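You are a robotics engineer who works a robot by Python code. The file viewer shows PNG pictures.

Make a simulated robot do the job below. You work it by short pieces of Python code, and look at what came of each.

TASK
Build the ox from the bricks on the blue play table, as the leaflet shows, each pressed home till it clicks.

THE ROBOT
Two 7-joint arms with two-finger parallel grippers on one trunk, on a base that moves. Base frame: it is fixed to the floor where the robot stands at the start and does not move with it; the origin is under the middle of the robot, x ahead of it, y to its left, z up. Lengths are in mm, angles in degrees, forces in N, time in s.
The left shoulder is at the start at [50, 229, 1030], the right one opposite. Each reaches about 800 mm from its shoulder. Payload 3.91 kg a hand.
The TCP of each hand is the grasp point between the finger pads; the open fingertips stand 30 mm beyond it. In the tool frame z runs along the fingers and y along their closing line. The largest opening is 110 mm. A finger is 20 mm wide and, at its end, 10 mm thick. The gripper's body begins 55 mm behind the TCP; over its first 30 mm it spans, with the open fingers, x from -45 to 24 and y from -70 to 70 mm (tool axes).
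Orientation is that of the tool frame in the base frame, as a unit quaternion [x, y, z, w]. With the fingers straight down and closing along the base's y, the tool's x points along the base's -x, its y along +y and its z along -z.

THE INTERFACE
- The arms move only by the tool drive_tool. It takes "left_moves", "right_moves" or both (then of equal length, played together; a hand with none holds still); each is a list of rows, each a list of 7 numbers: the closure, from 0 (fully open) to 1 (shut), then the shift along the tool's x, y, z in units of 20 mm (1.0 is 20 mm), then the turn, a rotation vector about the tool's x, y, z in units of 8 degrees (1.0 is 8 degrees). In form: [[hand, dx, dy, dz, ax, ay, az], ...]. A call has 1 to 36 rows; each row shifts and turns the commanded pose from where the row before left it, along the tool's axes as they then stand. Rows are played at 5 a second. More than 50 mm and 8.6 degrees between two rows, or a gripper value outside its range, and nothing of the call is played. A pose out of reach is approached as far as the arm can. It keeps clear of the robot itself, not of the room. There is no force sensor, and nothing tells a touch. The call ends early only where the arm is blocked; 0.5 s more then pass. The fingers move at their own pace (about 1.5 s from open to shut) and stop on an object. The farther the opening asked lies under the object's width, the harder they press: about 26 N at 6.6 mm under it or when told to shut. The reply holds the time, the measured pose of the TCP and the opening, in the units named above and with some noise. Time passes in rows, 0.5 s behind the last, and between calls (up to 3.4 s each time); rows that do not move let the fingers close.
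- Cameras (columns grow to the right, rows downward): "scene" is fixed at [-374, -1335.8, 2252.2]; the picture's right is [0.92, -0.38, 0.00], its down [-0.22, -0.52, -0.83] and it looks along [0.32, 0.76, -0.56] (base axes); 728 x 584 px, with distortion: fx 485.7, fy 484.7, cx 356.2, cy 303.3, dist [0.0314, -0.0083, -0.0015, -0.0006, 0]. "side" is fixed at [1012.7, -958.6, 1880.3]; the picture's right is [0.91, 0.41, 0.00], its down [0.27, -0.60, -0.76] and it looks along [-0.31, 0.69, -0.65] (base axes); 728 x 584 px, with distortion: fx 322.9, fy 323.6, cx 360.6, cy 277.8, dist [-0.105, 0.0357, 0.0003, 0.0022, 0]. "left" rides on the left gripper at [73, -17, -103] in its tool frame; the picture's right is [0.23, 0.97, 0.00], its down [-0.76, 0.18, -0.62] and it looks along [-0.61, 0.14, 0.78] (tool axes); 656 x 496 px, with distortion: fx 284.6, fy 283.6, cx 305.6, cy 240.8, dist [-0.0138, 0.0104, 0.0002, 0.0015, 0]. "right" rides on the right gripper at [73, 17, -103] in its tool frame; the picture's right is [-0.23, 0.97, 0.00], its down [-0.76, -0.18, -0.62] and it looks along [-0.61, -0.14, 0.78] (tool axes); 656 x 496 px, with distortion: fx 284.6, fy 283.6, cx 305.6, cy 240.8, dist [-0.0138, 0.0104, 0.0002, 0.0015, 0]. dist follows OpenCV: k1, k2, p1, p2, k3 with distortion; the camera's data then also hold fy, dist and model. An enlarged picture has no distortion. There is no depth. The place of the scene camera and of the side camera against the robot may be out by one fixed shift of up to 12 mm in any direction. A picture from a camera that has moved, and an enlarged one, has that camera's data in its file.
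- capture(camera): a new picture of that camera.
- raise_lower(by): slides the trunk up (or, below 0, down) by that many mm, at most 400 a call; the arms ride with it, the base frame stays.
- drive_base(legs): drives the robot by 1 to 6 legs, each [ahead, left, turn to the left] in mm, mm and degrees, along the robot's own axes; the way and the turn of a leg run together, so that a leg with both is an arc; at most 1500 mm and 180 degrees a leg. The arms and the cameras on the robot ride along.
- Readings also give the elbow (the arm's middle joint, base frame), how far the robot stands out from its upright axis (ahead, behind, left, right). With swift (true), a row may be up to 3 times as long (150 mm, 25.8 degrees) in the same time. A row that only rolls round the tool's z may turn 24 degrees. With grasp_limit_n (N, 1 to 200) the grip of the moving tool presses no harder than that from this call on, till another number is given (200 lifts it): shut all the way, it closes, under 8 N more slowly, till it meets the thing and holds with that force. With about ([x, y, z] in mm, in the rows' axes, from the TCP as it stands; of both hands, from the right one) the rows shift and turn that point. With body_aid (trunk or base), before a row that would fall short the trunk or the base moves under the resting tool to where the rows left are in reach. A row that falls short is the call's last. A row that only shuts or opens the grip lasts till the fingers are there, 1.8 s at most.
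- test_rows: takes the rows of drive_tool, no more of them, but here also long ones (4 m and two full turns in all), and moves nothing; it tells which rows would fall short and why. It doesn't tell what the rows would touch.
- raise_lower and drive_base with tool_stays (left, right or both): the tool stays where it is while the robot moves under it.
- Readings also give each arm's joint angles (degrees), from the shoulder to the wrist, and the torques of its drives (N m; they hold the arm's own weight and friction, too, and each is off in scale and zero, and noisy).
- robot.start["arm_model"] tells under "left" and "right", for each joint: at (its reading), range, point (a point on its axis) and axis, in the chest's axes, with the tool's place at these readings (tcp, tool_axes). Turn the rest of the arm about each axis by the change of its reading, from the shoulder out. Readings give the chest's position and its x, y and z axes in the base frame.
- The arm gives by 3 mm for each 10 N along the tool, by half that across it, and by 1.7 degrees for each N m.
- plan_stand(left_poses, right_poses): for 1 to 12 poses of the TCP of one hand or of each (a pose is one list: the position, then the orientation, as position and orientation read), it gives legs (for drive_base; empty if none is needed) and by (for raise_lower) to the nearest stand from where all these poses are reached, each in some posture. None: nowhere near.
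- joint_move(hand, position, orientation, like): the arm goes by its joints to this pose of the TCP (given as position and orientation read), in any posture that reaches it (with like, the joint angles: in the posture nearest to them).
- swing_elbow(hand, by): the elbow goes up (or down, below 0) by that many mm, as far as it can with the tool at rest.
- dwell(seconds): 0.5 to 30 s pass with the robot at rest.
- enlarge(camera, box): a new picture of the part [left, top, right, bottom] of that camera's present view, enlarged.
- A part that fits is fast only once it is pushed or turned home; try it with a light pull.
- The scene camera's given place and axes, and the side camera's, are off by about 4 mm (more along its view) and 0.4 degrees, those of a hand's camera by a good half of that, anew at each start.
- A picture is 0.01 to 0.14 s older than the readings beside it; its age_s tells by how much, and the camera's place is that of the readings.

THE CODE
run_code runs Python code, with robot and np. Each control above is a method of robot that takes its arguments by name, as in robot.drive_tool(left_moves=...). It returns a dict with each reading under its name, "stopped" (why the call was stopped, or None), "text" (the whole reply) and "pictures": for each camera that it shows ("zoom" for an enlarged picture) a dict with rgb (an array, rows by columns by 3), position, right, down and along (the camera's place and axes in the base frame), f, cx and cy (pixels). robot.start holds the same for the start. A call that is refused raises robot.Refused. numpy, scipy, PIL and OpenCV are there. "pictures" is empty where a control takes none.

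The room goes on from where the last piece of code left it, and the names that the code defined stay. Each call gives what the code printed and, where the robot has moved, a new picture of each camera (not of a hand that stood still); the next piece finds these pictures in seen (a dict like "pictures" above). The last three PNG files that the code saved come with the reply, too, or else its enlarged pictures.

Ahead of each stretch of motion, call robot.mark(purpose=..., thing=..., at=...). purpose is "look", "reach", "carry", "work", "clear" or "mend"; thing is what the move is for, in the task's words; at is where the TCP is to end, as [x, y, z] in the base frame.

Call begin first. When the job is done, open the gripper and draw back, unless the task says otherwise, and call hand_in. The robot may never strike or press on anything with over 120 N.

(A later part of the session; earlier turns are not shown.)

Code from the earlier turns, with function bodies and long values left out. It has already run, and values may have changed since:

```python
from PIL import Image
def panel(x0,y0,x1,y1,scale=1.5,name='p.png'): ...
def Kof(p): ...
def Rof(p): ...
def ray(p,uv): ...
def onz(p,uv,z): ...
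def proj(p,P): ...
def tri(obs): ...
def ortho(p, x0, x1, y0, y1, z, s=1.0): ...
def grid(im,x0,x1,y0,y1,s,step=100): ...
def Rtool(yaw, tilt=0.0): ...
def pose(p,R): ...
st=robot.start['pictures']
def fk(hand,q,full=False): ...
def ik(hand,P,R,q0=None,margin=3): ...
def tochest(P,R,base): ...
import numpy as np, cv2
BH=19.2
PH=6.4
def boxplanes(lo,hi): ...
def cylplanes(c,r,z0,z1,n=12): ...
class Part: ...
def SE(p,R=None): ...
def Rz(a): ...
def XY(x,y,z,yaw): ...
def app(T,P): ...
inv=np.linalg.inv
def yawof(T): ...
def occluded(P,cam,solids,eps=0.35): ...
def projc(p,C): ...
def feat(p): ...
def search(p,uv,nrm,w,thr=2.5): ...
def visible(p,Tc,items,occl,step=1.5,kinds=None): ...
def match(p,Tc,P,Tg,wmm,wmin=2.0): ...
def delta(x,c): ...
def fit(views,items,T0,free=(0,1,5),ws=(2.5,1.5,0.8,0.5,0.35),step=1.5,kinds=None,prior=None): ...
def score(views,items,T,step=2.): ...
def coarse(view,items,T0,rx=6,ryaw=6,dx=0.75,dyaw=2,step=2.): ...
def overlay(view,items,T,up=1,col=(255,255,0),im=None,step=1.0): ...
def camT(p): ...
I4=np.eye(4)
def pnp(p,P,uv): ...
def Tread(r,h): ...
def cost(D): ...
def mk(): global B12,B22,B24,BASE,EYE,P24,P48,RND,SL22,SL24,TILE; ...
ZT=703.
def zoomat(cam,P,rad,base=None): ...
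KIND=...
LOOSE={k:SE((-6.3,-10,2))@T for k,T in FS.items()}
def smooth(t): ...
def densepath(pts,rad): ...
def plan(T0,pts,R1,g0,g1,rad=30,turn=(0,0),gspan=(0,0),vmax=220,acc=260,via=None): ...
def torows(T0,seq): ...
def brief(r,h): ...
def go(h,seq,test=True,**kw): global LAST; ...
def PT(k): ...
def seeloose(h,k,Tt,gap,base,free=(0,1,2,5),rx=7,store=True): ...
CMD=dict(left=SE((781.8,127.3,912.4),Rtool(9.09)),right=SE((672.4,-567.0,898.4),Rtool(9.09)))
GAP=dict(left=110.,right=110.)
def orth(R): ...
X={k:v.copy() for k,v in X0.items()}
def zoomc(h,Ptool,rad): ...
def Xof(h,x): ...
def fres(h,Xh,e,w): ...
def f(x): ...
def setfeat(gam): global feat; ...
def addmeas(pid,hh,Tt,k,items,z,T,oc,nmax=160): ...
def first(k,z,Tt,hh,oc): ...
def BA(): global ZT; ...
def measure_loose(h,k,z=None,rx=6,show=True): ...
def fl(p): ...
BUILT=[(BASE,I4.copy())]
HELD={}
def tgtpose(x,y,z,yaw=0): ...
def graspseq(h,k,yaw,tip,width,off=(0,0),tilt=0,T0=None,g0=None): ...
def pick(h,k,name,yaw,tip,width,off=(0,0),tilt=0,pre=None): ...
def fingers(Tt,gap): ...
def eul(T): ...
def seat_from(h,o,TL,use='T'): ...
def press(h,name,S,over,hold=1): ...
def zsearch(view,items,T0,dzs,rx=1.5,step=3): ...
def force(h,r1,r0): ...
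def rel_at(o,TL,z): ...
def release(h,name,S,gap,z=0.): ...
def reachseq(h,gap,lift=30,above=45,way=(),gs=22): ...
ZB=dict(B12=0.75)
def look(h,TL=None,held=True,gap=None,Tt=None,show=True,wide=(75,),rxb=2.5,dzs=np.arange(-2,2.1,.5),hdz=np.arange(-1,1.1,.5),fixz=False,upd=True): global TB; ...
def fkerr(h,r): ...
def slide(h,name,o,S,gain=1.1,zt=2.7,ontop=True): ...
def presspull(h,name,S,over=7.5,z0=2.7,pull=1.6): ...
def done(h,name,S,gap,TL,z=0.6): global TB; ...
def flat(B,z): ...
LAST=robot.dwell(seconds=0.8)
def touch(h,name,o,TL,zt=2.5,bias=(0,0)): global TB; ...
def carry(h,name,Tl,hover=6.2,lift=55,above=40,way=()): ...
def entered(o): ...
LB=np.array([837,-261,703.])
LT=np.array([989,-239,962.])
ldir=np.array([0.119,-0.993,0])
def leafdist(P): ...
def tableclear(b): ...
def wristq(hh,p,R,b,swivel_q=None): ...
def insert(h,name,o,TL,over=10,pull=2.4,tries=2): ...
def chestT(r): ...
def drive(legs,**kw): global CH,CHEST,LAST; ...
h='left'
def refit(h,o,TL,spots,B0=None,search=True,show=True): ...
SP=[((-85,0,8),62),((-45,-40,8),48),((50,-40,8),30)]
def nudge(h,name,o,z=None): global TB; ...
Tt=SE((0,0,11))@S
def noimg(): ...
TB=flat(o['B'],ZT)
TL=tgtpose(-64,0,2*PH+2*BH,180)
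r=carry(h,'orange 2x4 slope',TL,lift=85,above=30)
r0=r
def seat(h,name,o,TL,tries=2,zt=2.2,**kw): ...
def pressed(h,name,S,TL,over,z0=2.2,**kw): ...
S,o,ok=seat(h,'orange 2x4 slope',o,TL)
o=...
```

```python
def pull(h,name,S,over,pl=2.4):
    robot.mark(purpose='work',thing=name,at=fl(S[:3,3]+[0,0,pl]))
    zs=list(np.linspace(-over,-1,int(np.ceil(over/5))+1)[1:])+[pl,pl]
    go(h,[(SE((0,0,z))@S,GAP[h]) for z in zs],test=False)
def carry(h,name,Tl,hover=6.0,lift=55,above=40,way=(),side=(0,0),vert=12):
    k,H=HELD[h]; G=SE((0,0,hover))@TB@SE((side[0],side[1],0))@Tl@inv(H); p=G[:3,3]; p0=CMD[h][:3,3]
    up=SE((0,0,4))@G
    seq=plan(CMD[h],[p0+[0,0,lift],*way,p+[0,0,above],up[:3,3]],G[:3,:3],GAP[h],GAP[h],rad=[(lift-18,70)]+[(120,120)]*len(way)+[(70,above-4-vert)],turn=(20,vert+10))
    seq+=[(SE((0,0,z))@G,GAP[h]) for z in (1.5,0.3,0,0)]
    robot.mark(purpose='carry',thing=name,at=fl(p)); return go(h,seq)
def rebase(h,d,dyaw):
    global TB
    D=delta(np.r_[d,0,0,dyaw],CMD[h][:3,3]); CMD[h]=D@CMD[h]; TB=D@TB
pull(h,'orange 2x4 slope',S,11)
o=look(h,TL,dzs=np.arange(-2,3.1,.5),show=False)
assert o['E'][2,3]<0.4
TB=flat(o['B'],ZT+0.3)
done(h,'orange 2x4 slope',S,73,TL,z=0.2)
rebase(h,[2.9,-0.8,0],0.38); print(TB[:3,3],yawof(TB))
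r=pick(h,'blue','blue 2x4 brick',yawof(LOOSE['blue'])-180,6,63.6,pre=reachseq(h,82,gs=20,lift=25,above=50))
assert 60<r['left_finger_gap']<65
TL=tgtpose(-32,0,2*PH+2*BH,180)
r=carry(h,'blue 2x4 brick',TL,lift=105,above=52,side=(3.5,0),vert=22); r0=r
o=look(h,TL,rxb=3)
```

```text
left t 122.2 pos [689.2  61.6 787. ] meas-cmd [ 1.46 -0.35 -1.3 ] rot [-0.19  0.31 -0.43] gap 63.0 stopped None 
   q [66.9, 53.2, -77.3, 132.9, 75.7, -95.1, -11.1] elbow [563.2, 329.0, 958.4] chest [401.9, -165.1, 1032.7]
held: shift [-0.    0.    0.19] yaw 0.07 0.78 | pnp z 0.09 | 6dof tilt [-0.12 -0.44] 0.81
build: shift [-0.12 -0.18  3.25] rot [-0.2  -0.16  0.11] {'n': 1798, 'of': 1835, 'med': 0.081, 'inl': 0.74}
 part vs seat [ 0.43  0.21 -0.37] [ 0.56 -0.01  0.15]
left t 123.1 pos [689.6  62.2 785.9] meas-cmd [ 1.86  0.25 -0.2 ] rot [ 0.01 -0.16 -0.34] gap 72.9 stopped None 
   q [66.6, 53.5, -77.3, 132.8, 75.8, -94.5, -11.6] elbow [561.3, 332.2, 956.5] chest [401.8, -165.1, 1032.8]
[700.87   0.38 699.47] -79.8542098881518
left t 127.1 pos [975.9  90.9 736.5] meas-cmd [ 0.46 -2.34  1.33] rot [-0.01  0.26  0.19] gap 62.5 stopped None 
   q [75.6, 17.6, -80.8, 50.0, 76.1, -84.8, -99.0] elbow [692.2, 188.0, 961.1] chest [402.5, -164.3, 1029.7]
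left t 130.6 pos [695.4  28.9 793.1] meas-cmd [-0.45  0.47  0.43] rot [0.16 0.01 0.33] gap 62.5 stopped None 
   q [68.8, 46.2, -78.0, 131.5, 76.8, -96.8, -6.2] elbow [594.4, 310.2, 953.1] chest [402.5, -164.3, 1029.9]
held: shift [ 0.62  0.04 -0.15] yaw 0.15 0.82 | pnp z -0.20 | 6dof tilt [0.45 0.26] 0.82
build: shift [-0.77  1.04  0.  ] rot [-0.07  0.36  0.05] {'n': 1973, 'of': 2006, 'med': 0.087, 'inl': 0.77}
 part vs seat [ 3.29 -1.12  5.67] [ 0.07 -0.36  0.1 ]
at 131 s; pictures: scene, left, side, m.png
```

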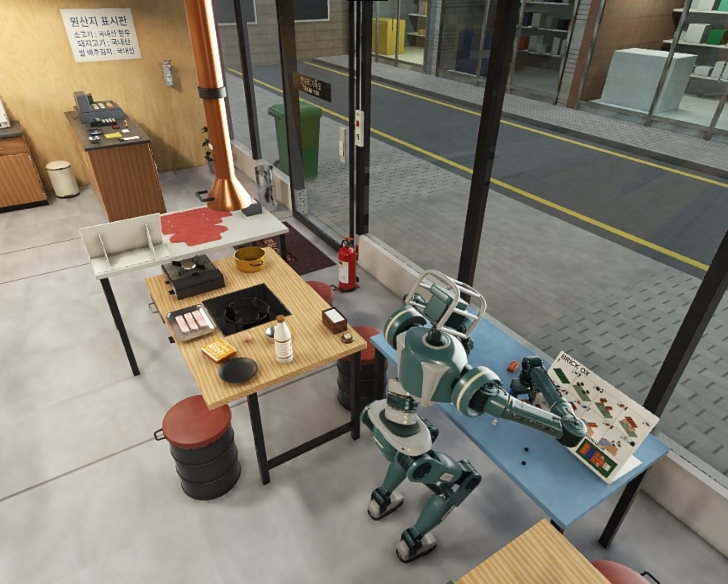

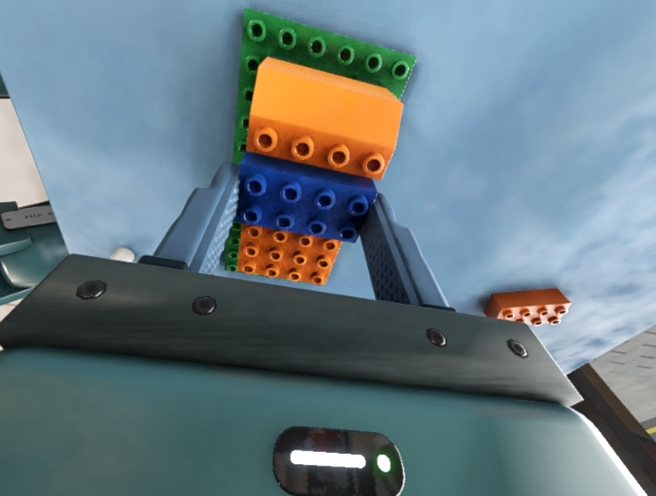

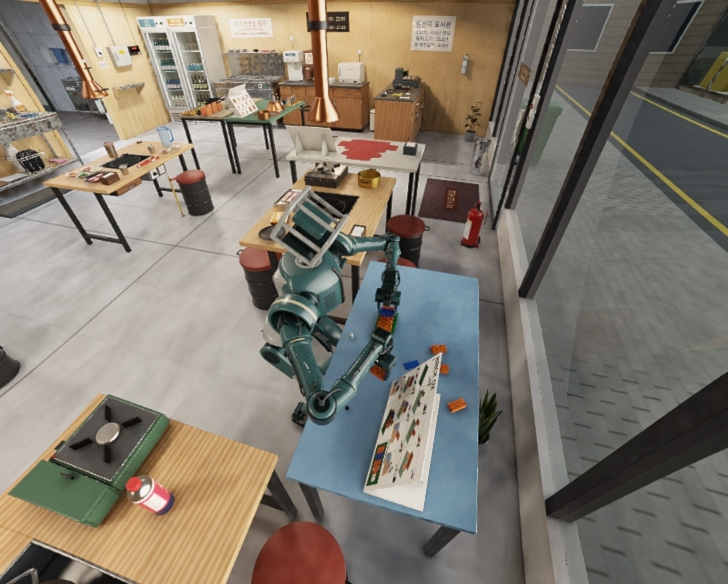

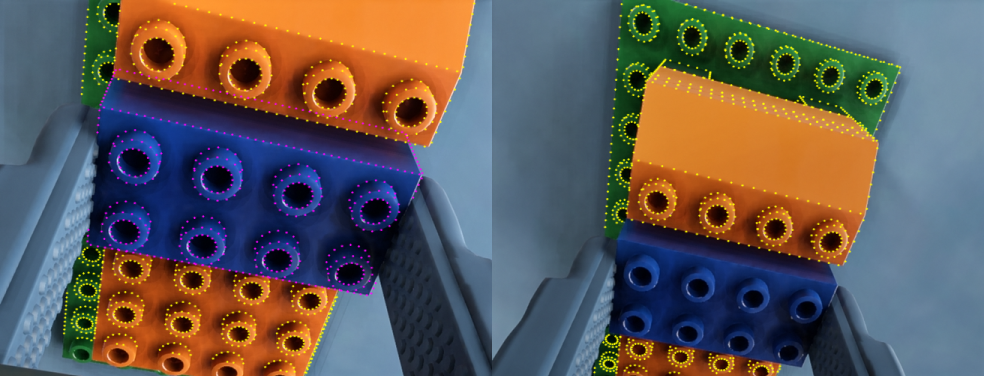

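```python
import inspect
def look(h,TL=None,held=True,gap=None,Tt=None,show=True,wide=(75,),rxb=2.5,dzs=np.arange(-2,2.1,.5),hdz=np.arange(-1,1.1,.5),fixz=False,upd=True,hrx=2):
    Tt=CMD[h] if Tt is None else Tt; gap=LAST[h+'_finger_gap'] if gap is None else gap
    Tc=Tt@X[h]; oc=fingers(Tt,gap); out={'Tt':Tt.copy()}; ocb=list(oc); ims=[]; vs=[]
    if held:
        k,H=HELD[h]; q=PT(k); Tp=Tt@H; rnd=q.kind=='round'; nr=lambda fr:tuple(f for f in fr if not(rnd and f==5))
        z1=zoomc(h,app(H,[[0,0,q.h/2]])[0],np.hypot(q.nx,q.ny)*8*1.1+14)
        ocb=oc+[(Tp,[s+np.array([0,0,0,1.8]) for s in q.sol])]
    ctr=app(inv(Tt)@TB,[(TL if TL is not None else I4)[:3,3]])[0]
    zs=([z1] if held else [])+[zoomc(h,ctr+[25,0,0],w) for w in wide]
    vs=[(z,Tc,ocb) for z in zs]
    B0=zsearch(vs[-1],BUILT,TB,dzs,rx=rxb)
    B,i=fit(vs,BUILT,B0,free=(0,1,2,5),ws=(1.0,0.6),step=2)
    if held:
        v1=(z1,Tc,oc+[(B@t,p_.sol) for p_,t in BUILT if t[2,3]+p_.h>TL[2,3]+1])
        T=zsearch(v1,[(q,I4)],Tp,[0] if fixz else hdz,rx=hrx,step=1)
        T4,i4=fit([v1],[(q,I4)],T,free=nr((0,1,2,5)),ws=(1.0,0.6,0.4,0.3),step=1.0)
        T6,i6=fit([v1],[(q,I4)],T4,free=nr(range(6)),ws=(0.6,0.4,0.3),step=1.0)
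        zz=Tp[2,3] if fixz else T4[2,3]+ZB.get(KIND[k],0.2)
        T=T4.copy(); c=Tc[:3,3]; T[:3,3]+=(c-T[:3,3]-[0,0,q.h])*(zz-T[2,3])/(c[2]-T[2,3]-q.h)
        T,i=fit([v1],[(q,I4)],T,free=nr((0,1,5)),ws=(0.5,0.4,0.3),step=1.0)
        D=inv(Tp)@T; print('held: shift',D[:3,3],'yaw %.2f'%yawof(D),i['inl'],'| pnp z %.2f'%(T4[2,3]-Tp[2,3]),'| 6dof tilt',eul(inv(Tp)@T6)[:2],i6['inl'])
        out.update(T=T,T6=T6,T4=T4,v1=v1); ocb=oc+[(T,[s+np.array([0,0,0,0.6]) for s in q.sol])]; vs=[(z,Tc,ocb) for z in zs]
        if upd: HELD[h]=(k,inv(Tt)@T)
    B6,i6=fit(vs,BUILT,B,free=range(6),ws=(0.7,0.5,0.4),step=2)
    D=inv(TB)@B6; print('build: shift',D[:3,3],'rot',eul(D),i6)
    out.update(B=B6,vs=vs)
    if held and TL is not None:
        E=inv(B6@SE(TL[:3,3]))@T@inv(SE((0,0,0),TL[:3,:3])); E6=inv(B6@SE(TL[:3,3]))@T6@inv(SE((0,0,0),TL[:3,:3]))
        print(' part vs seat',E[:3,3],eul(E),'| 6dof',E6[:3,3],eul(E6)); out['E']=E; out['E6']=E6
    if show:
        if held: ims.append(overlay(v1,[(q,I4)],T,1,col=(255,0,255),im=overlay(vs[0],BUILT,B6,1,step=2),step=1.5))
        ims.append(overlay(vs[-1],BUILT,B6,1,step=3))
        im=np.hstack(ims); Image.fromarray(cv2.resize(im,None,fx=.75,fy=.75,interpolation=cv2.INTER_AREA)).save('m.png')
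    else: noimg()
    return out
def nudge(h,name,o,z=None,keep=(0,0)):
    global TB
    Tt=CMD[h]; H=HELD[h][1]; B=o['B']; E=o['E']; rnd=PT(HELD[h][0]).kind=='round'
    R=Rz(0 if rnd else -eul(E)[2])@Tt[:3,:3]; z=E[2,3] if z is None else z
    pos=(Tt@H)[:3,3]-Rz(yawof(B))@(E[:3,3]-[keep[0],keep[1],z]); G=SE(pos-R@H[:3,3],R)
    robot.mark(purpose='carry',thing=name,at=fl(G[:3,3])); M=SE((G[:3,3]*.7+Tt[:3,3]*.3),R)
    go(h,[(M,GAP[h]),(G,GAP[h]),(G,GAP[h])],test=False); TB=B
ZB['B24']=0.15
o=look(h,TL,rxb=3,show=False)
nudge(h,'blue 2x4 brick',o,5.1,keep=(0.2,0))
o=look(h,TL,fixz=True,show=False)
S,o,ok=seat(h,'blue 2x4 brick',o,TL); print(ok)
if ok: o=pressed(h,'blue 2x4 brick',S,TL,11)
```

```text
held: shift [0.05 0.   0.09] yaw 0.01 0.89 | pnp z -0.06 | 6dof tilt [0.5  0.29] 0.89
build: shift [-0.77  1.04  0.  ] rot [-0.06  0.37  0.05] {'n': 1974, 'of': 2004, 'med': 0.089, 'inl': 0.77}
 part vs seat [ 3.23 -1.12  5.75] [ 0.06 -0.37  0.11] | 6dof [ 3.47 -1.29  5.53] [-0.43 -0.66 -0.17]
left t 131.3 pos [697.4  29.8 793. ] meas-cmd [ 0.98 -1.81  0.98] rot [0.07 0.09 0.22] gap 62.5 stopped None 
   q [68.8, 46.6, -77.9, 131.4, 76.9, -96.7, -6.8] elbow [593.6, 310.5, 950.8] chest [402.5, -164.3, 1029.9]
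held: shift [0.01 0.   0.  ] yaw -0.01 0.89 | pnp z -0.19 | 6dof tilt [0.43 0.15] 0.86
build: shift [-0.73 -0.39 -0.71] rot [-0.02  0.02 -0.13] {'n': 2005, 'of': 2038, 'med': 0.084, 'inl': 0.78}
 part vs seat [0.9  0.31 5.78] [ 0.08 -0.39  0.12] | 6dof [1.07 0.16 5.59] [-0.35 -0.54 -0.11]
left t 132.4 pos [696.6  33.1 789.6] meas-cmd [0.65 0.65 1.16] rot [0.07 0.09 0.1 ] gap 62.5 stopped None 
   q [68.5, 47.0, -78.1, 131.4, 76.4, -96.4, -7.1] elbow [588.4, 311.2, 951.3] chest [402.3, -164.5, 1030.1]
held: shift [-0.    0.01  0.  ] yaw -0.02 0.9 | pnp z -0.28 | 6dof tilt [ 0.37 -0.11] 0.9
build: shift [ 0.35 -0.12 -1.35] rot [-0.06 -0.01 -0.04] {'n': 1966, 'of': 2001, 'med': 0.084, 'inl': 0.78}
 part vs seat [-0.32  0.03  3.55] [ 0.14 -0.38  0.02] | 6dof [-0.26 -0.1   3.36] [-0.23 -0.26 -0.18]
True
left t 133.7 pos [696.9  32.7 785.9] meas-cmd [ 0.95  0.25 10.66] rot [-0.25  0.06  0.1 ] gap 62.5 stopped None 
   q [67.9, 47.0, -78.4, 131.3, 75.4, -96.0, -7.3] elbow [588.9, 312.7, 948.4] chest [401.2, -166.4, 1029.4]
force [  0.2   -0.83 -21.6 ]
held: shift [-0.07 -0.04  0.09] yaw 0.12 0.77 | pnp z -0.06 | 6dof tilt [ 0.57 -0.33] 0.79
build: shift [ 0.35 -0.35  0.12] rot [-0.3  -0.09  0.  ] {'n': 1949, 'of': 1978, 'med': 0.081, 'inl': 0.77}
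 part vs seat [-0.15  0.12  0.02] [ 0.38 -0.29  0.09] | 6dof [-0.25 -0.08  0.  ] [-0.19  0.04 -0.21]
at 134 s; pictures: scene, left, side, m.png
```

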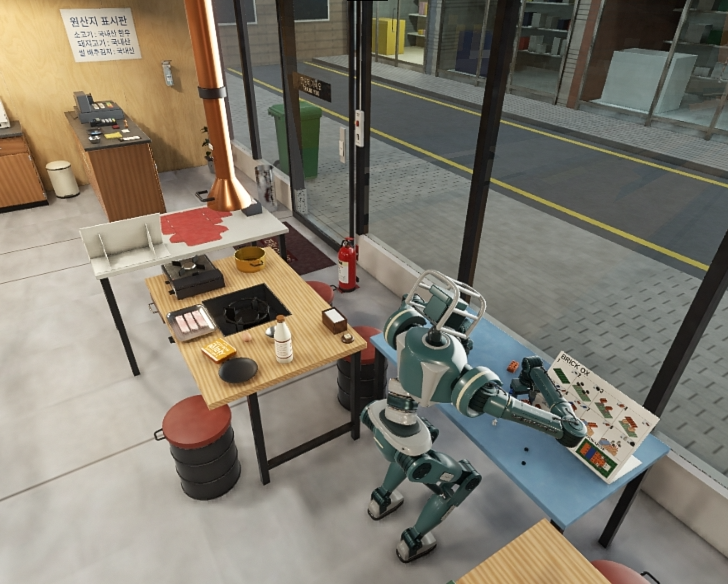

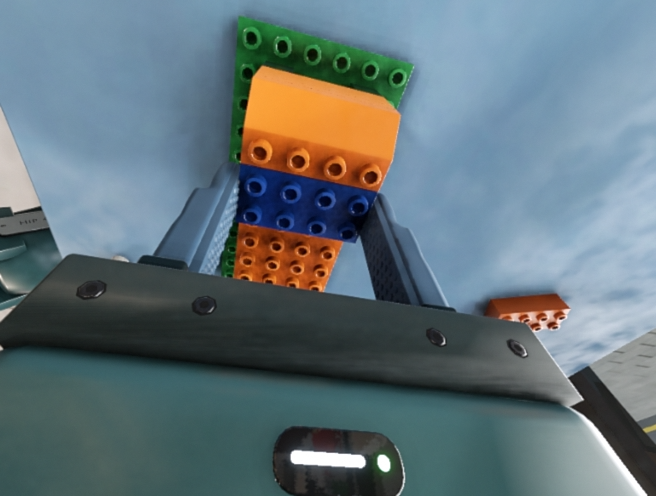

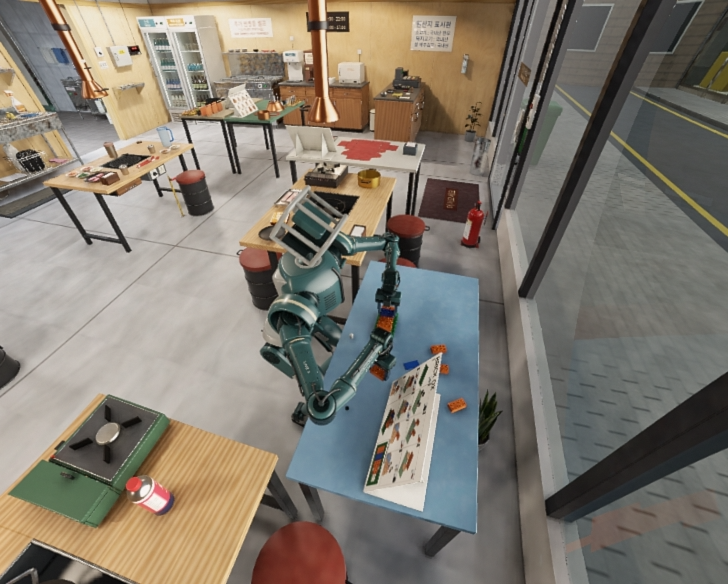

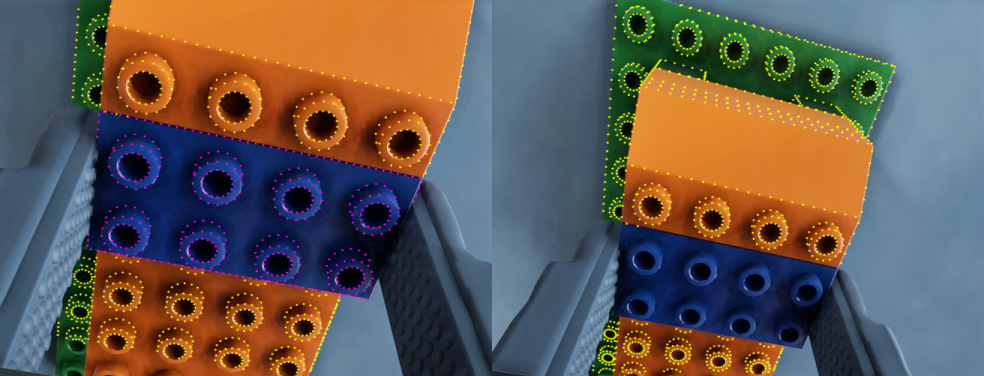

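```python
def finish(h,name,S,TL,over,gap,tol=0.45,pl=2.4,**kw):
    global TB,o
    pull(h,name,S,over,pl)
    o=look(h,TL,dzs=np.arange(-2,3.6,.5),show=False,**kw)
    assert o['E'][2,3]<tol
    TB=flat(o['B'],ZT+0.1); done(h,name,S,gap,TL,z=0.2)
finish(h,'blue 2x4 brick',S,TL,11,73)
r=pick(h,'O4','orange 2x4 brick',yawof(LOOSE['O4']),6,63.6,pre=reachseq(h,82,gs=20,lift=25,above=50))
assert 60<r['left_finger_gap']<65
TL=tgtpose(0,0,2*PH+2*BH,0)
r=carry(h,'orange 2x4 brick',TL,lift=105,above=52,side=(3.2,0),vert=22); r0=r
o=look(h,TL,rxb=3)
```

```text
left t 134.9 pos [694.6  33.1 788.2] meas-cmd [-1.35  0.65 -0.44] rot [ 0.09 -0.07 -0.06] gap 62.4 stopped None 
   q [68.2, 47.0, -78.1, 131.4, 76.2, -96.4, -7.1] elbow [587.7, 311.5, 949.5] chest [401.9, -165.0, 1028.8]
held: shift [ 0.02 -0.    0.05] yaw 0.04 0.73 | pnp z -0.10 | 6dof tilt [ 0.64 -0.39] 0.78
build: shift [ 0.26 -0.39  2.53] rot [-0.33 -0.03  0.02] {'n': 1914, 'of': 1949, 'med': 0.078, 'inl': 0.79}
 part vs seat [-0.15  0.14  0.02] [ 0.41 -0.36  0.12] | 6dof [-0.27 -0.09  0.02] [-0.23  0.03 -0.25]
left t 135.5 pos [695.7  32.6 786. ] meas-cmd [-0.25  0.15 -0.44] rot [-0.07 -0.09 -0.06] gap 73.6 stopped None 
   q [68.0, 47.0, -78.2, 131.4, 75.9, -96.3, -7.1] elbow [590.9, 310.2, 952.0] chest [401.9, -165.0, 1029.0]
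left t 139.2 pos [963.7 -32.1 735.8] meas-cmd [-0.68  0.46  0.63] rot [-0.26  0.02  0.23] gap 62.6 stopped None 
   q [74.2, 5.6, -80.0, 51.3, 72.4, -86.5, -24.2] elbow [708.2, 125.0, 949.3] chest [402.5, -165.8, 1031.1]
left t 142.7 pos [700.2  -1.  792.7] meas-cmd [-1.26  0.51  0.23] rot [-0.07 -0.09  0.1 ] gap 62.6 stopped None 
   q [73.8, 39.9, -83.0, 129.2, 78.1, -95.1, -1.1] elbow [623.7, 289.0, 958.4] chest [402.6, -165.7, 1029.1]
held: shift [ 1.29 -0.02 -0.37] yaw 0.32 0.83 | pnp z -0.52 | 6dof tilt [-0.64  0.1 ] 0.86
build: shift [-0.05 -0.41 -0.55] rot [-0.16  0.13 -0.03] {'n': 1774, 'of': 1820, 'med': 0.071, 'inl': 0.78}
 part vs seat [4.41 0.22 6.19] [ 0.16 -0.13  0.35] | 6dof [4.46 0.01 6.05] [-0.48 -0.03  0.  ]
at 143 s; pictures: scene, left, side, m.png
```

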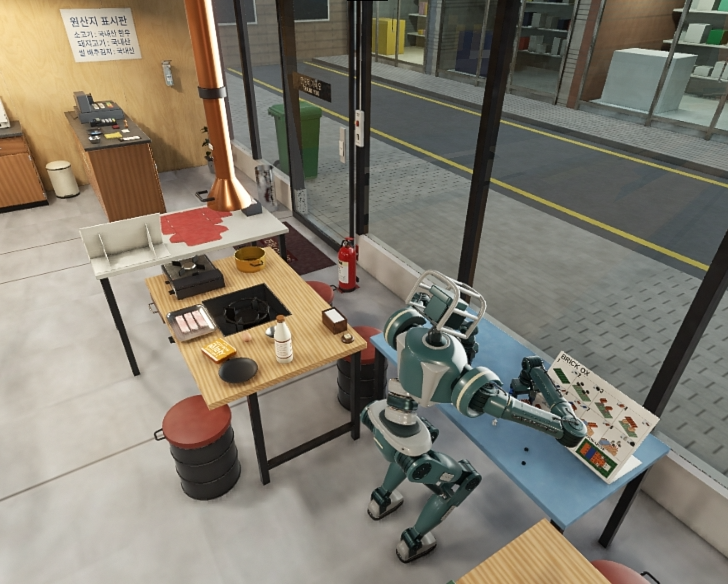

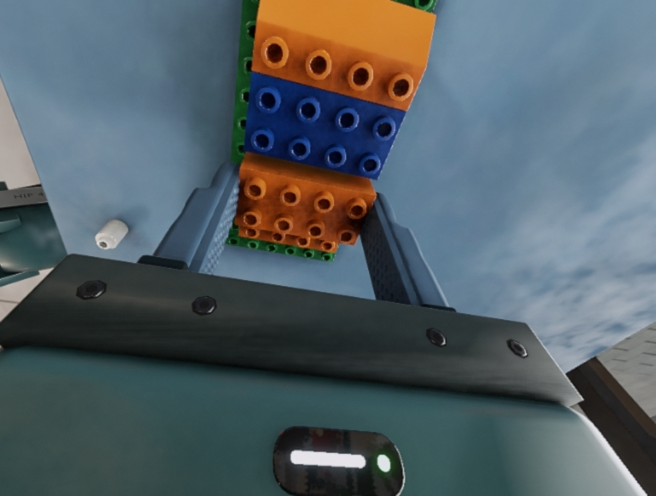

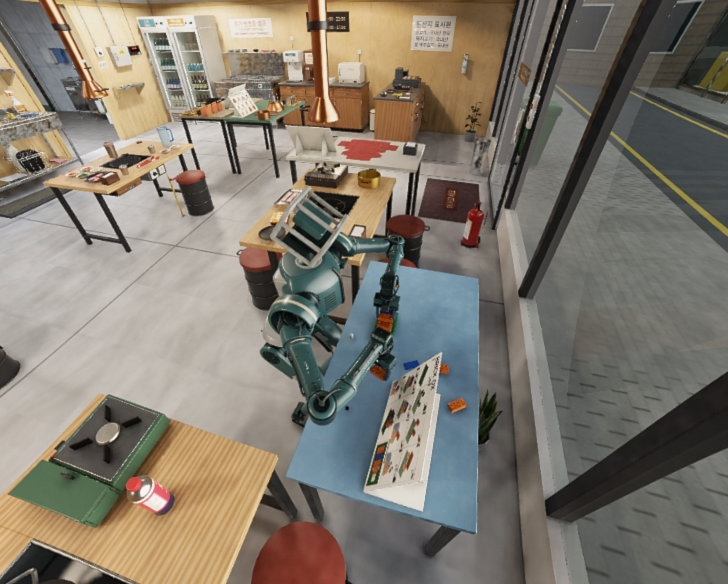

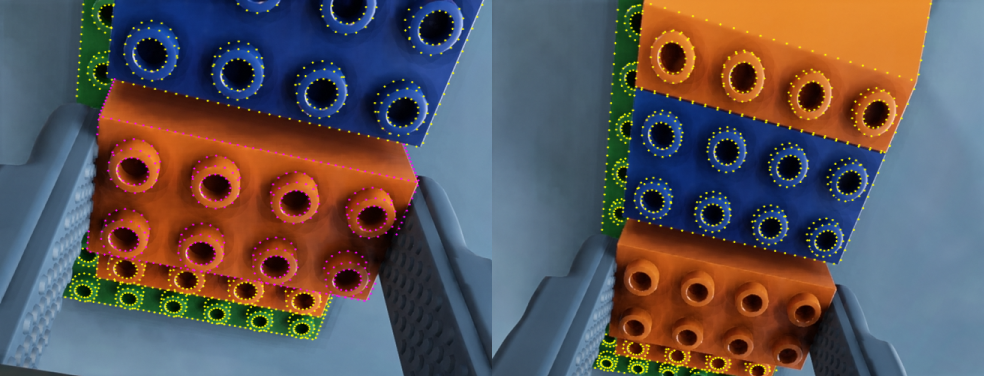

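```python
nudge(h,'orange 2x4 brick',o,5.1,keep=(0.1,0))
o=look(h,TL,fixz=True,show=False)
S,o,ok=seat(h,'orange 2x4 brick',o,TL); print(ok)
if ok: o=pressed(h,'orange 2x4 brick',S,TL,11)
```

```text
left t 143.5 pos [699.9   2.6 790.6] meas-cmd [-0.6  -0.09 -0.78] rot [-0.16 -0.01  0.24] gap 62.6 stopped None 
   q [73.6, 41.0, -83.1, 129.7, 77.9, -94.8, -2.1] elbow [619.7, 292.4, 955.7] chest [402.6, -165.7, 1029.1]
held: shift [-0.01  0.01  0.  ] yaw 0.02 0.89 | pnp z -0.11 | 6dof tilt [-0.6   0.12] 0.9
build: shift [-0.32  0.49  0.46] rot [0.01 0.01 0.17] {'n': 1966, 'of': 2009, 'med': 0.072, 'inl': 0.79}
 part vs seat [ 0.41 -0.47  4.63] [ 0.15 -0.13 -0.15] | 6dof [ 0.38 -0.68  4.59] [-0.44 -0.01 -0.46]
left t 144.6 pos [701.    3.4 790.3] meas-cmd [0.11 0.22 1.35] rot [-0.32 -0.03  0.32] gap 62.6 stopped None 
   q [73.4, 41.0, -83.2, 129.5, 77.5, -94.7, -2.2] elbow [621.7, 292.7, 961.5] chest [402.5, -165.8, 1029.2]
held: shift [ 0.01 -0.    0.  ] yaw -0.01 0.89 | pnp z -0.13 | 6dof tilt [-0.56  0.14] 0.91
build: shift [ 0.   -0.17 -1.32] rot [-0.1   0.04 -0.09] {'n': 1964, 'of': 2010, 'med': 0.071, 'inl': 0.8}
 part vs seat [-0.01  0.08  3.52] [ 0.25 -0.17  0.08] | 6dof [-0.04 -0.12  3.47] [-0.3  -0.03 -0.2 ]
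True
left t 145.9 pos [701.9   2.1 786.4] meas-cmd [ 1.01 -1.08 10.65] rot [-0.32 -0.03  0.39] gap 62.6 stopped None 
   q [72.9, 41.0, -83.5, 129.2, 76.7, -94.3, -2.5] elbow [620.7, 290.4, 959.9] chest [400.8, -165.6, 1028.9]
force [  2.03  -3.18 -19.93]
held: shift [0.13 0.03 0.17] yaw 0.10 0.87 | pnp z 0.02 | 6dof tilt [-0.66  0.37] 0.91
build: shift [-0.1  -0.42  0.34] rot [-0.32  0.09 -0.03] {'n': 1999, 'of': 2042, 'med': 0.064, 'inl': 0.81}
 part vs seat [ 0.18  0.17 -0.17] [ 0.47 -0.23  0.12] | 6dof [-0.02 -0.08 -0.08] [-0.19  0.14 -0.23]
at 146 s; pictures: scene, left, side, m.png
```

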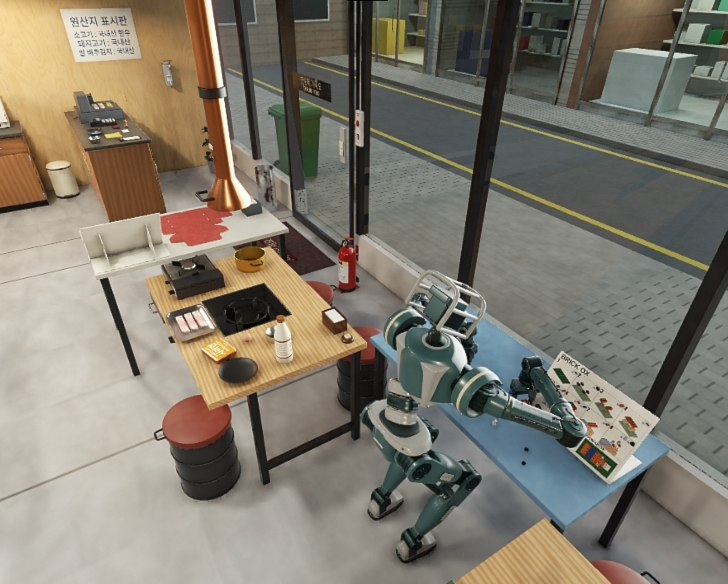

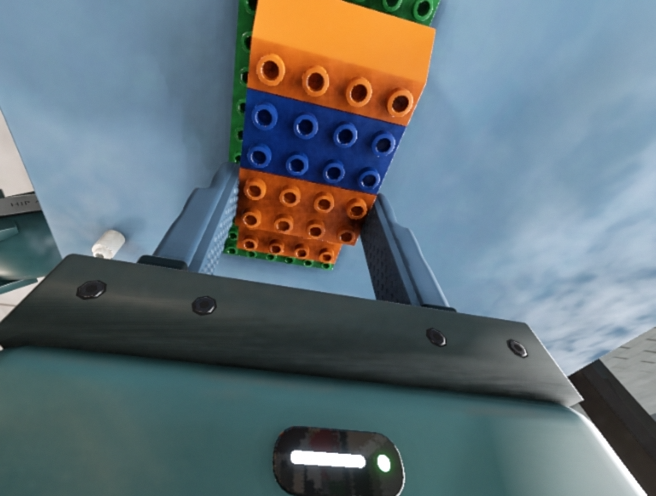

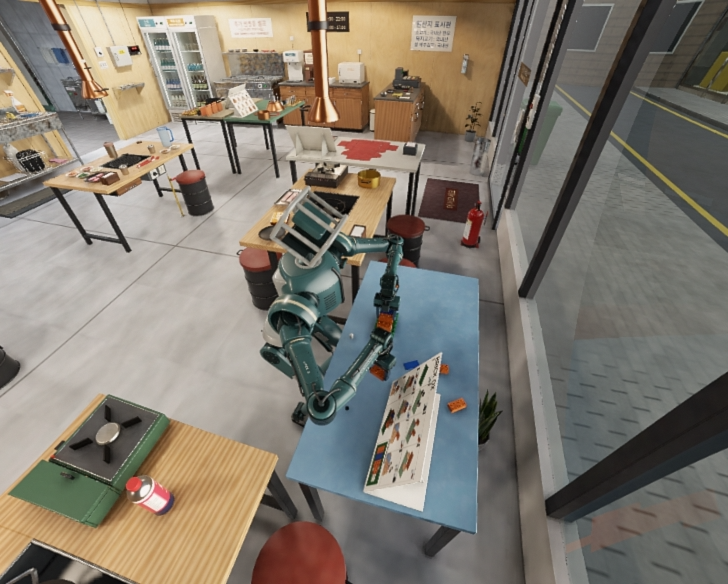

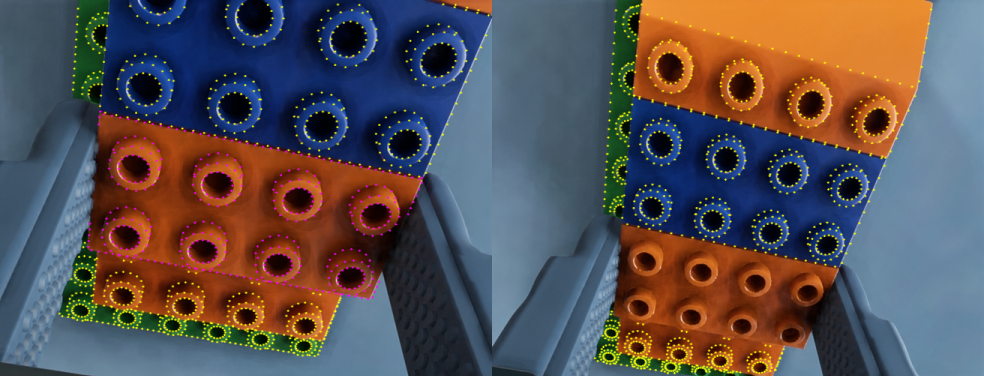

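```python
finish(h,'orange 2x4 brick',S,TL,11,73); print(TB[:3,3],yawof(TB))
p=np.array([775,235,840.]); p0=CMD[h][:3,3]
robot.mark(purpose='clear',thing='orange 2x4 brick',at=fl(p))
go(h,plan(CMD[h],[p0+[0,0,50],p],Rtool(-25),GAP[h],82,rad=[(24,80)],turn=(30,0),gspan=(20,0)))
h='right'; ZB['B24']=0.3
TL=tgtpose(32,0,2*PH+2*BH,180)
k,H=HELD[h]; G=SE((0,0,6))@TB@SE((4.5,0,0))@TL@inv(H); p=G[:3,3]
seq=plan(CMD[h],[p+[0,0,50],p+[0,0,4]],G[:3,:3],GAP[h],GAP[h],rad=[(90,24)],turn=(0,60))+[(SE((0,0,z))@G,GAP[h]) for z in (1.5,0.3,0,0)]
robot.mark(purpose='carry',thing='orange 2x4 brick',at=fl(p)); r=go(h,seq); r0=r
o=look(h,TL,rxb=3.5)
```

```text
left t 147.0 pos [700.5   3.3 789.3] meas-cmd [-0.39  0.12  0.15] rot [-0.16 -0.01  0.39] gap 62.4 stopped None 
   q [73.2, 41.1, -83.1, 129.5, 77.4, -94.7, -2.4] elbow [616.4, 288.2, 959.9] chest [402.6, -164.8, 1028.9]
held: shift [-0.09 -0.    0.35] yaw -0.04 0.89 | pnp z 0.20 | 6dof tilt [-0.44  0.29] 0.91
build: shift [-0.09 -0.26  2.99] rot [-0.19  0.05 -0.01] {'n': 1930, 'of': 1972, 'med': 0.067, 'inl': 0.81}
 part vs seat [ 0.11  0.12 -0.07] [ 0.34 -0.19  0.05] | 6dof [-0.01 -0.04 -0.08] [-0.1   0.11 -0.18]
left t 147.7 pos [700.1   3.5 788. ] meas-cmd [-0.79  0.32  1.05] rot [-0.16 -0.01  0.07] gap 72.4 stopped None 
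   q [73.0, 41.0, -83.2, 129.5, 77.1, -94.5, -2.2] elbow [619.4, 290.0, 957.3] chest [402.6, -164.8, 1029.0]
[700.67   2.06 699.27] -79.78489857100138
left t 150.5 pos [775.1 235.8 841.2] meas-cmd [0.1 0.8 1.2] rot [ 0.09 -0.14  0.07] gap 81.6 stopped None 
   q [75.7, 67.3, -72.4, 106.8, 86.0, -95.6, 4.3] elbow [503.4, 365.8, 1002.7] chest [402.2, -166.1, 1032.1]
right t 153.6 pos [707.8 -34.3 790.3] meas-cmd [ 0.66 -0.43 -0.27] rot [-0.07 -0.09 -0.09] gap 63.0 stopped None 
   q [75.3, 1.4, -86.4, 101.6, 76.4, -95.9, 7.9] elbow [780.4, -319.8, 956.6] chest [402.2, -166.1, 1032.6]
held: shift [-0.48 -0.02  0.6 ] yaw 0.06 0.85 | pnp z 0.30 | 6dof tilt [ 0.16 -0.05] 0.86
build: shift [ 0.31 -0.23  0.14] rot [ 0.1  -0.17 -0.54] {'n': 2218, 'of': 2229, 'med': 0.082, 'inl': 0.79}
 part vs seat [4.83 0.7  6.35] [-0.1   0.17  0.61] | 6dof [4.64 0.68 6.06] [-0.26  0.22  0.66]
at 154 s; pictures: scene, right, left, side, m.png
```

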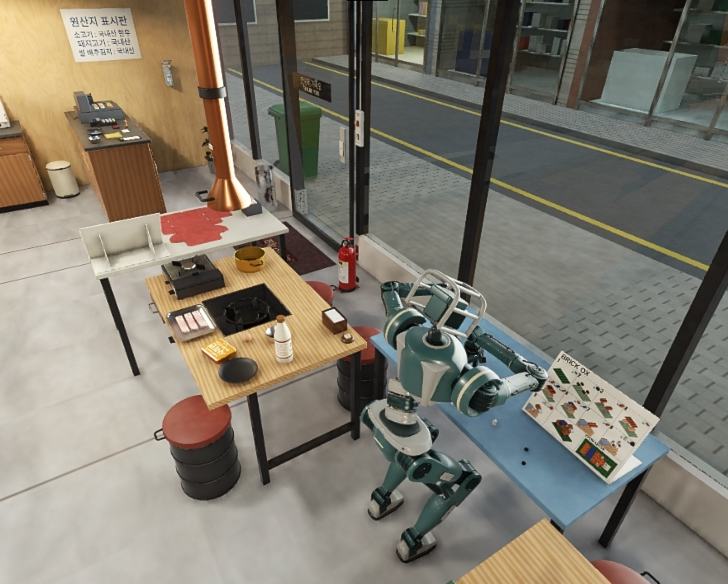

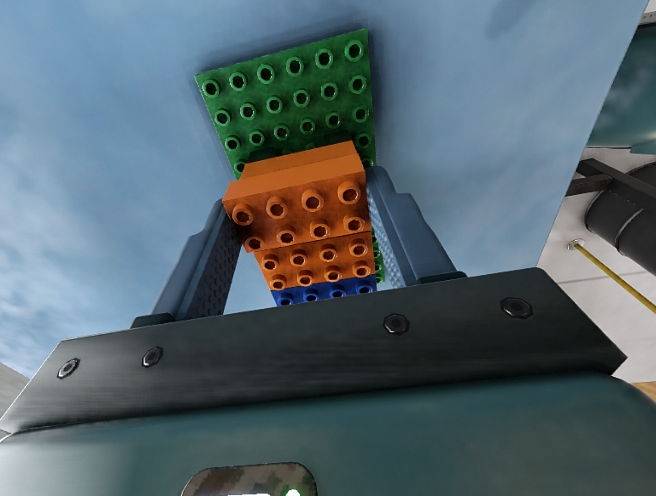

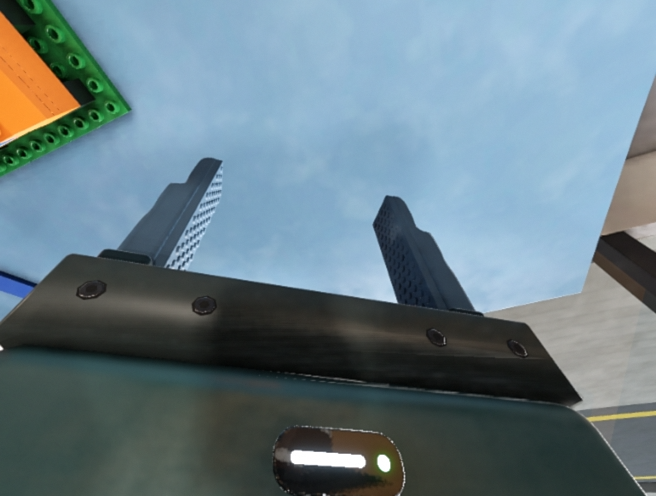

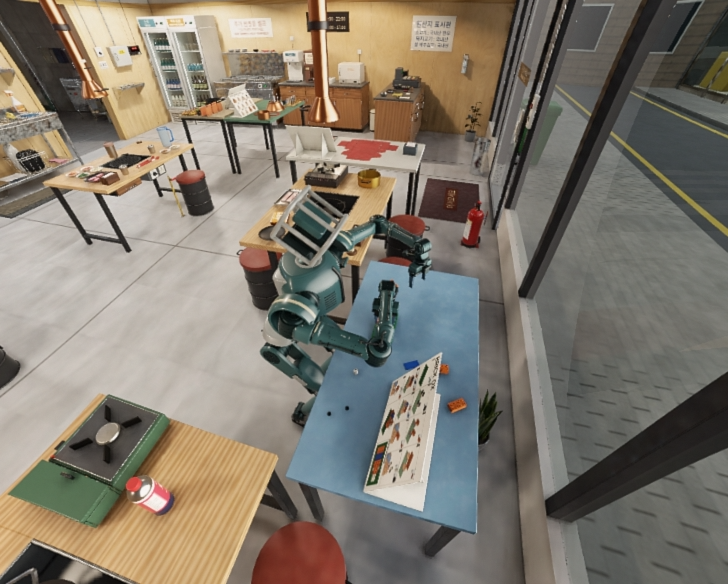

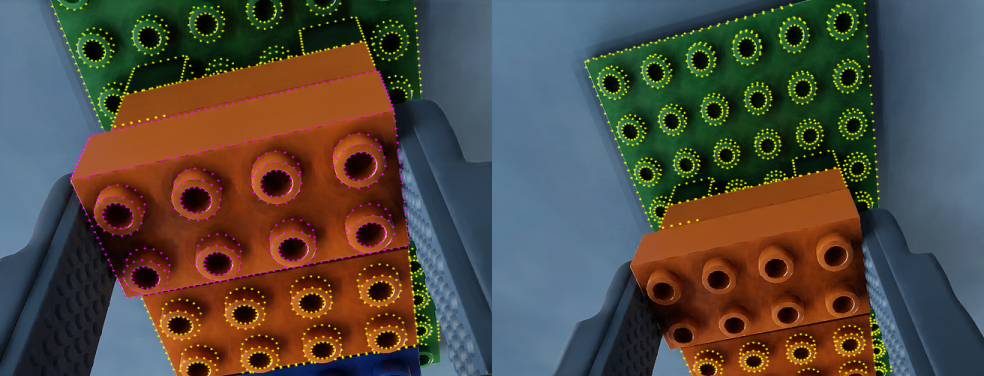

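```python
nudge(h,'orange 2x4 brick',o,5.1,keep=(0.1,0))
o=look(h,TL,fixz=True,show=False)
S,o,ok=seat(h,'orange 2x4 brick',o,TL); print(ok)
if ok: o=pressed(h,'orange 2x4 brick',S,TL,11)
```

```text
right t 154.3 pos [708.  -28.6 789.2] meas-cmd [ 2.34  0.72 -0.12] rot [-0.15 -0.18 -0.21] gap 63.0 stopped None 
   q [75.2, 0.6, -86.5, 100.7, 76.1, -95.8, 8.3] elbow [778.4, -319.5, 953.8] chest [402.2, -166.1, 1032.6]
held: shift [0.03 0.01 0.  ] yaw -0.00 0.83 | pnp z -0.34 | 6dof tilt [ 0.12 -0.1 ] 0.86
build: shift [-0.32 -0.69  0.2 ] rot [-0.01 -0.04 -0.11] {'n': 2342, 'of': 2351, 'med': 0.084, 'inl': 0.8}
 part vs seat [0.43 0.73 4.89] [-0.09  0.22  0.1 ] | 6dof [0.21 0.73 4.58] [-0.21  0.32  0.15]
right t 155.4 pos [706.  -29.3 787.2] meas-cmd [ 1.14 -0.28  0.58] rot [-0.07 -0.09  0.01] gap 63.0 stopped None 
   q [75.0, 0.5, -86.7, 100.7, 75.9, -95.7, 8.7] elbow [781.6, -317.6, 949.1] chest [402.3, -166.8, 1032.0]
held: shift [ 0. -0.  0.] yaw 0.00 0.84 | pnp z -0.34 | 6dof tilt [ 0.08 -0.09] 0.87
build: shift [ 0.05  0.   -1.19] rot [-0.06 -0.04  0.04] {'n': 2388, 'of': 2397, 'med': 0.082, 'inl': 0.79}
 part vs seat [-0.03 -0.09  3.37] [-0.03  0.25 -0.04] | 6dof [-0.25 -0.07  3.05] [-0.11  0.35 -0.02]
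True
right t 156.7 pos [705.4 -28.7 784.8] meas-cmd [ 0.54  0.32 11.38] rot [ 0.01 -0.16  0.01] gap 63.0 stopped None 
   q [74.6, 0.5, -87.0, 100.5, 75.3, -95.4, 8.5] elbow [781.1, -318.8, 950.1] chest [400.1, -166.5, 1031.7]
force [ -0.9    5.41 -25.68]
held: shift [-0.04 -0.01  0.02] yaw 0.02 0.83 | pnp z -0.28 | 6dof tilt [ 0.07 -0.18] 0.85
build: shift [ 0.08 -0.1   0.09] rot [-0.16 -0.01  0.01] {'n': 2228, 'of': 2236, 'med': 0.084, 'inl': 0.78}
 part vs seat [-0.05 -0.05 -0.07] [0.07 0.22 0.01] | 6dof [-0.4  -0.01 -0.45] [-0.    0.41 -0.02]
at 157 s; pictures: scene, right, side, m.png
```

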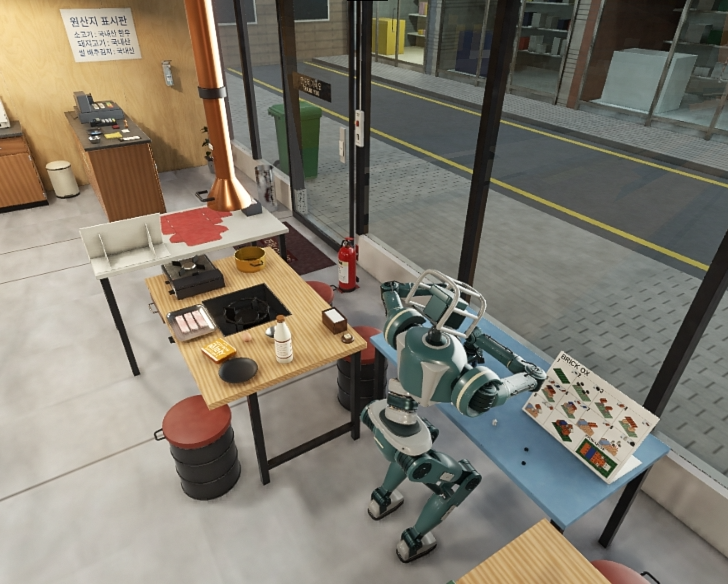

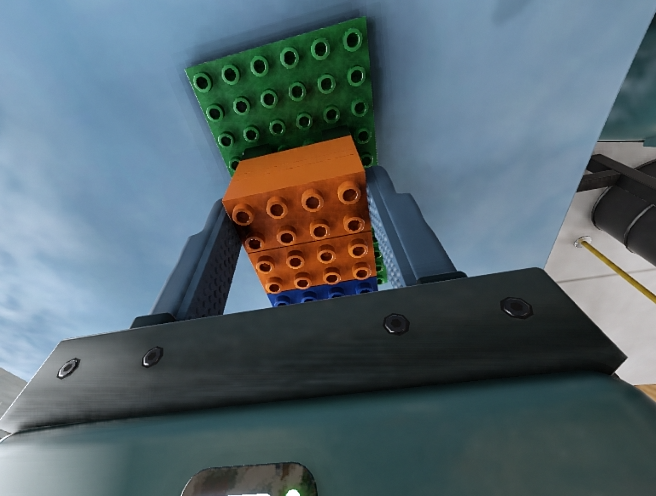

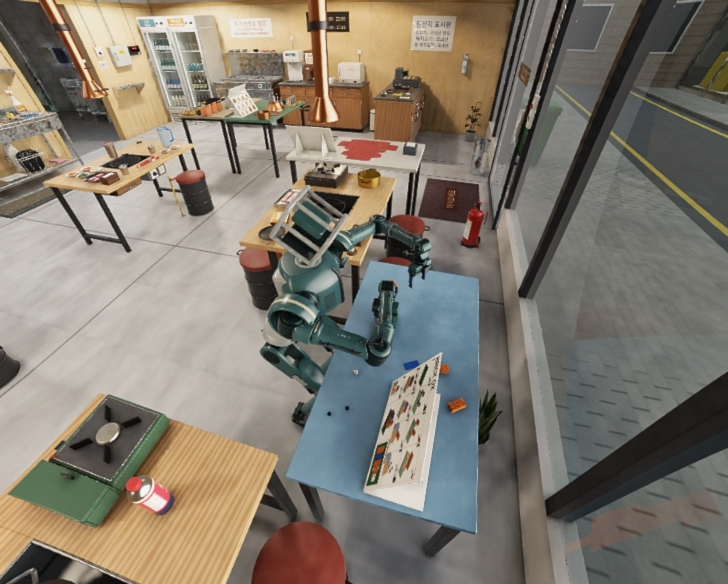

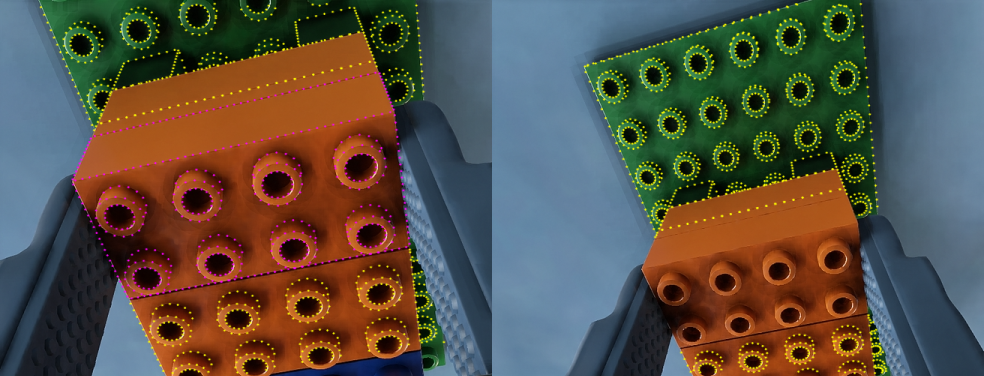

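```python
finish(h,'orange 2x4 brick',S,TL,11,73); print(TB[:3,3],yawof(TB)); TBR=TB.copy()
print('can base',onz(st['side'],[(165,507)],722),'can top at z920',onz(st['side'],[(134,484)],920))
p=np.array([745,-290,835.]); p0=CMD[h][:3,3]
robot.mark(purpose='clear',thing='orange 2x4 brick',at=fl(p))
go(h,plan(CMD[h],[p0+[0,0,46],p],Rtool(75),GAP[h],34,rad=[(22,80)],turn=(30,0),gspan=(45,0)))
c=robot.capture(camera='right')['pictures']['right']; Tc=CMD[h]@X[h]
im=np.asarray(c['rgb']).astype(np.uint8).copy()
for P_ in [LB+(LT-LB)*t for t in np.linspace(0,1,30)]+[LB+ldir*t for t in np.arange(0,200,10)]:
    u=projc(c,app(inv(Tc),P_[None]))[0]; cv2.circle(im,(int(u[0]),int(u[1])),2,(255,0,0),-1)
Image.fromarray(im).save('m.png')
```

```text
right t 158.0 pos [706.2 -28.2 786.8] meas-cmd [ 1.34  0.82 -0.02] rot [-0.16 -0.01  0.26] gap 63.0 stopped None 
   q [74.8, 0.5, -86.7, 100.7, 75.8, -95.8, 8.9] elbow [780.1, -319.3, 951.1] chest [402.2, -164.9, 1030.7]
held: shift [-0.04  0.    0.04] yaw -0.02 0.84 | pnp z -0.26 | 6dof tilt [0.18 0.1 ] 0.85
build: shift [ 0.1  -0.11  2.47] rot [-0.17 -0.04  0.02] {'n': 2200, 'of': 2205, 'med': 0.089, 'inl': 0.76}
 part vs seat [ 0.   -0.04 -0.02] [ 0.08  0.25 -0.02] | 6dof [-0.14 -0.07 -0.23] [-0.1   0.15  0.07]
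right t 158.7 pos [706.3 -28.6 784.7] meas-cmd [1.44 0.42 0.08] rot [0.   0.   0.26] gap 72.8 stopped None 
   q [74.6, 0.5, -86.9, 100.6, 75.5, -95.6, 8.8] elbow [781.6, -319.5, 950.3] chest [402.2, -164.9, 1030.8]
[699.65   1.79 699.27] -80.41602634704307
can base [[ 351.48 -990.95  722.  ]] can top at z920 [[ 343.1  -985.15  920.  ]]
right t 161.3 pos [ 746.6 -291.4  834.4] meas-cmd [ 1.6 -1.4 -0.6] rot [-0.11 -0.23  0.11] gap 34.4 stopped None 
   q [77.9, 54.0, -78.8, 134.1, 85.9, -95.7, 13.4] elbow [717.0, -590.5, 996.0] chest [401.6, -165.9, 1032.3]
at 161 s; pictures: scene, right, side, m.png
```

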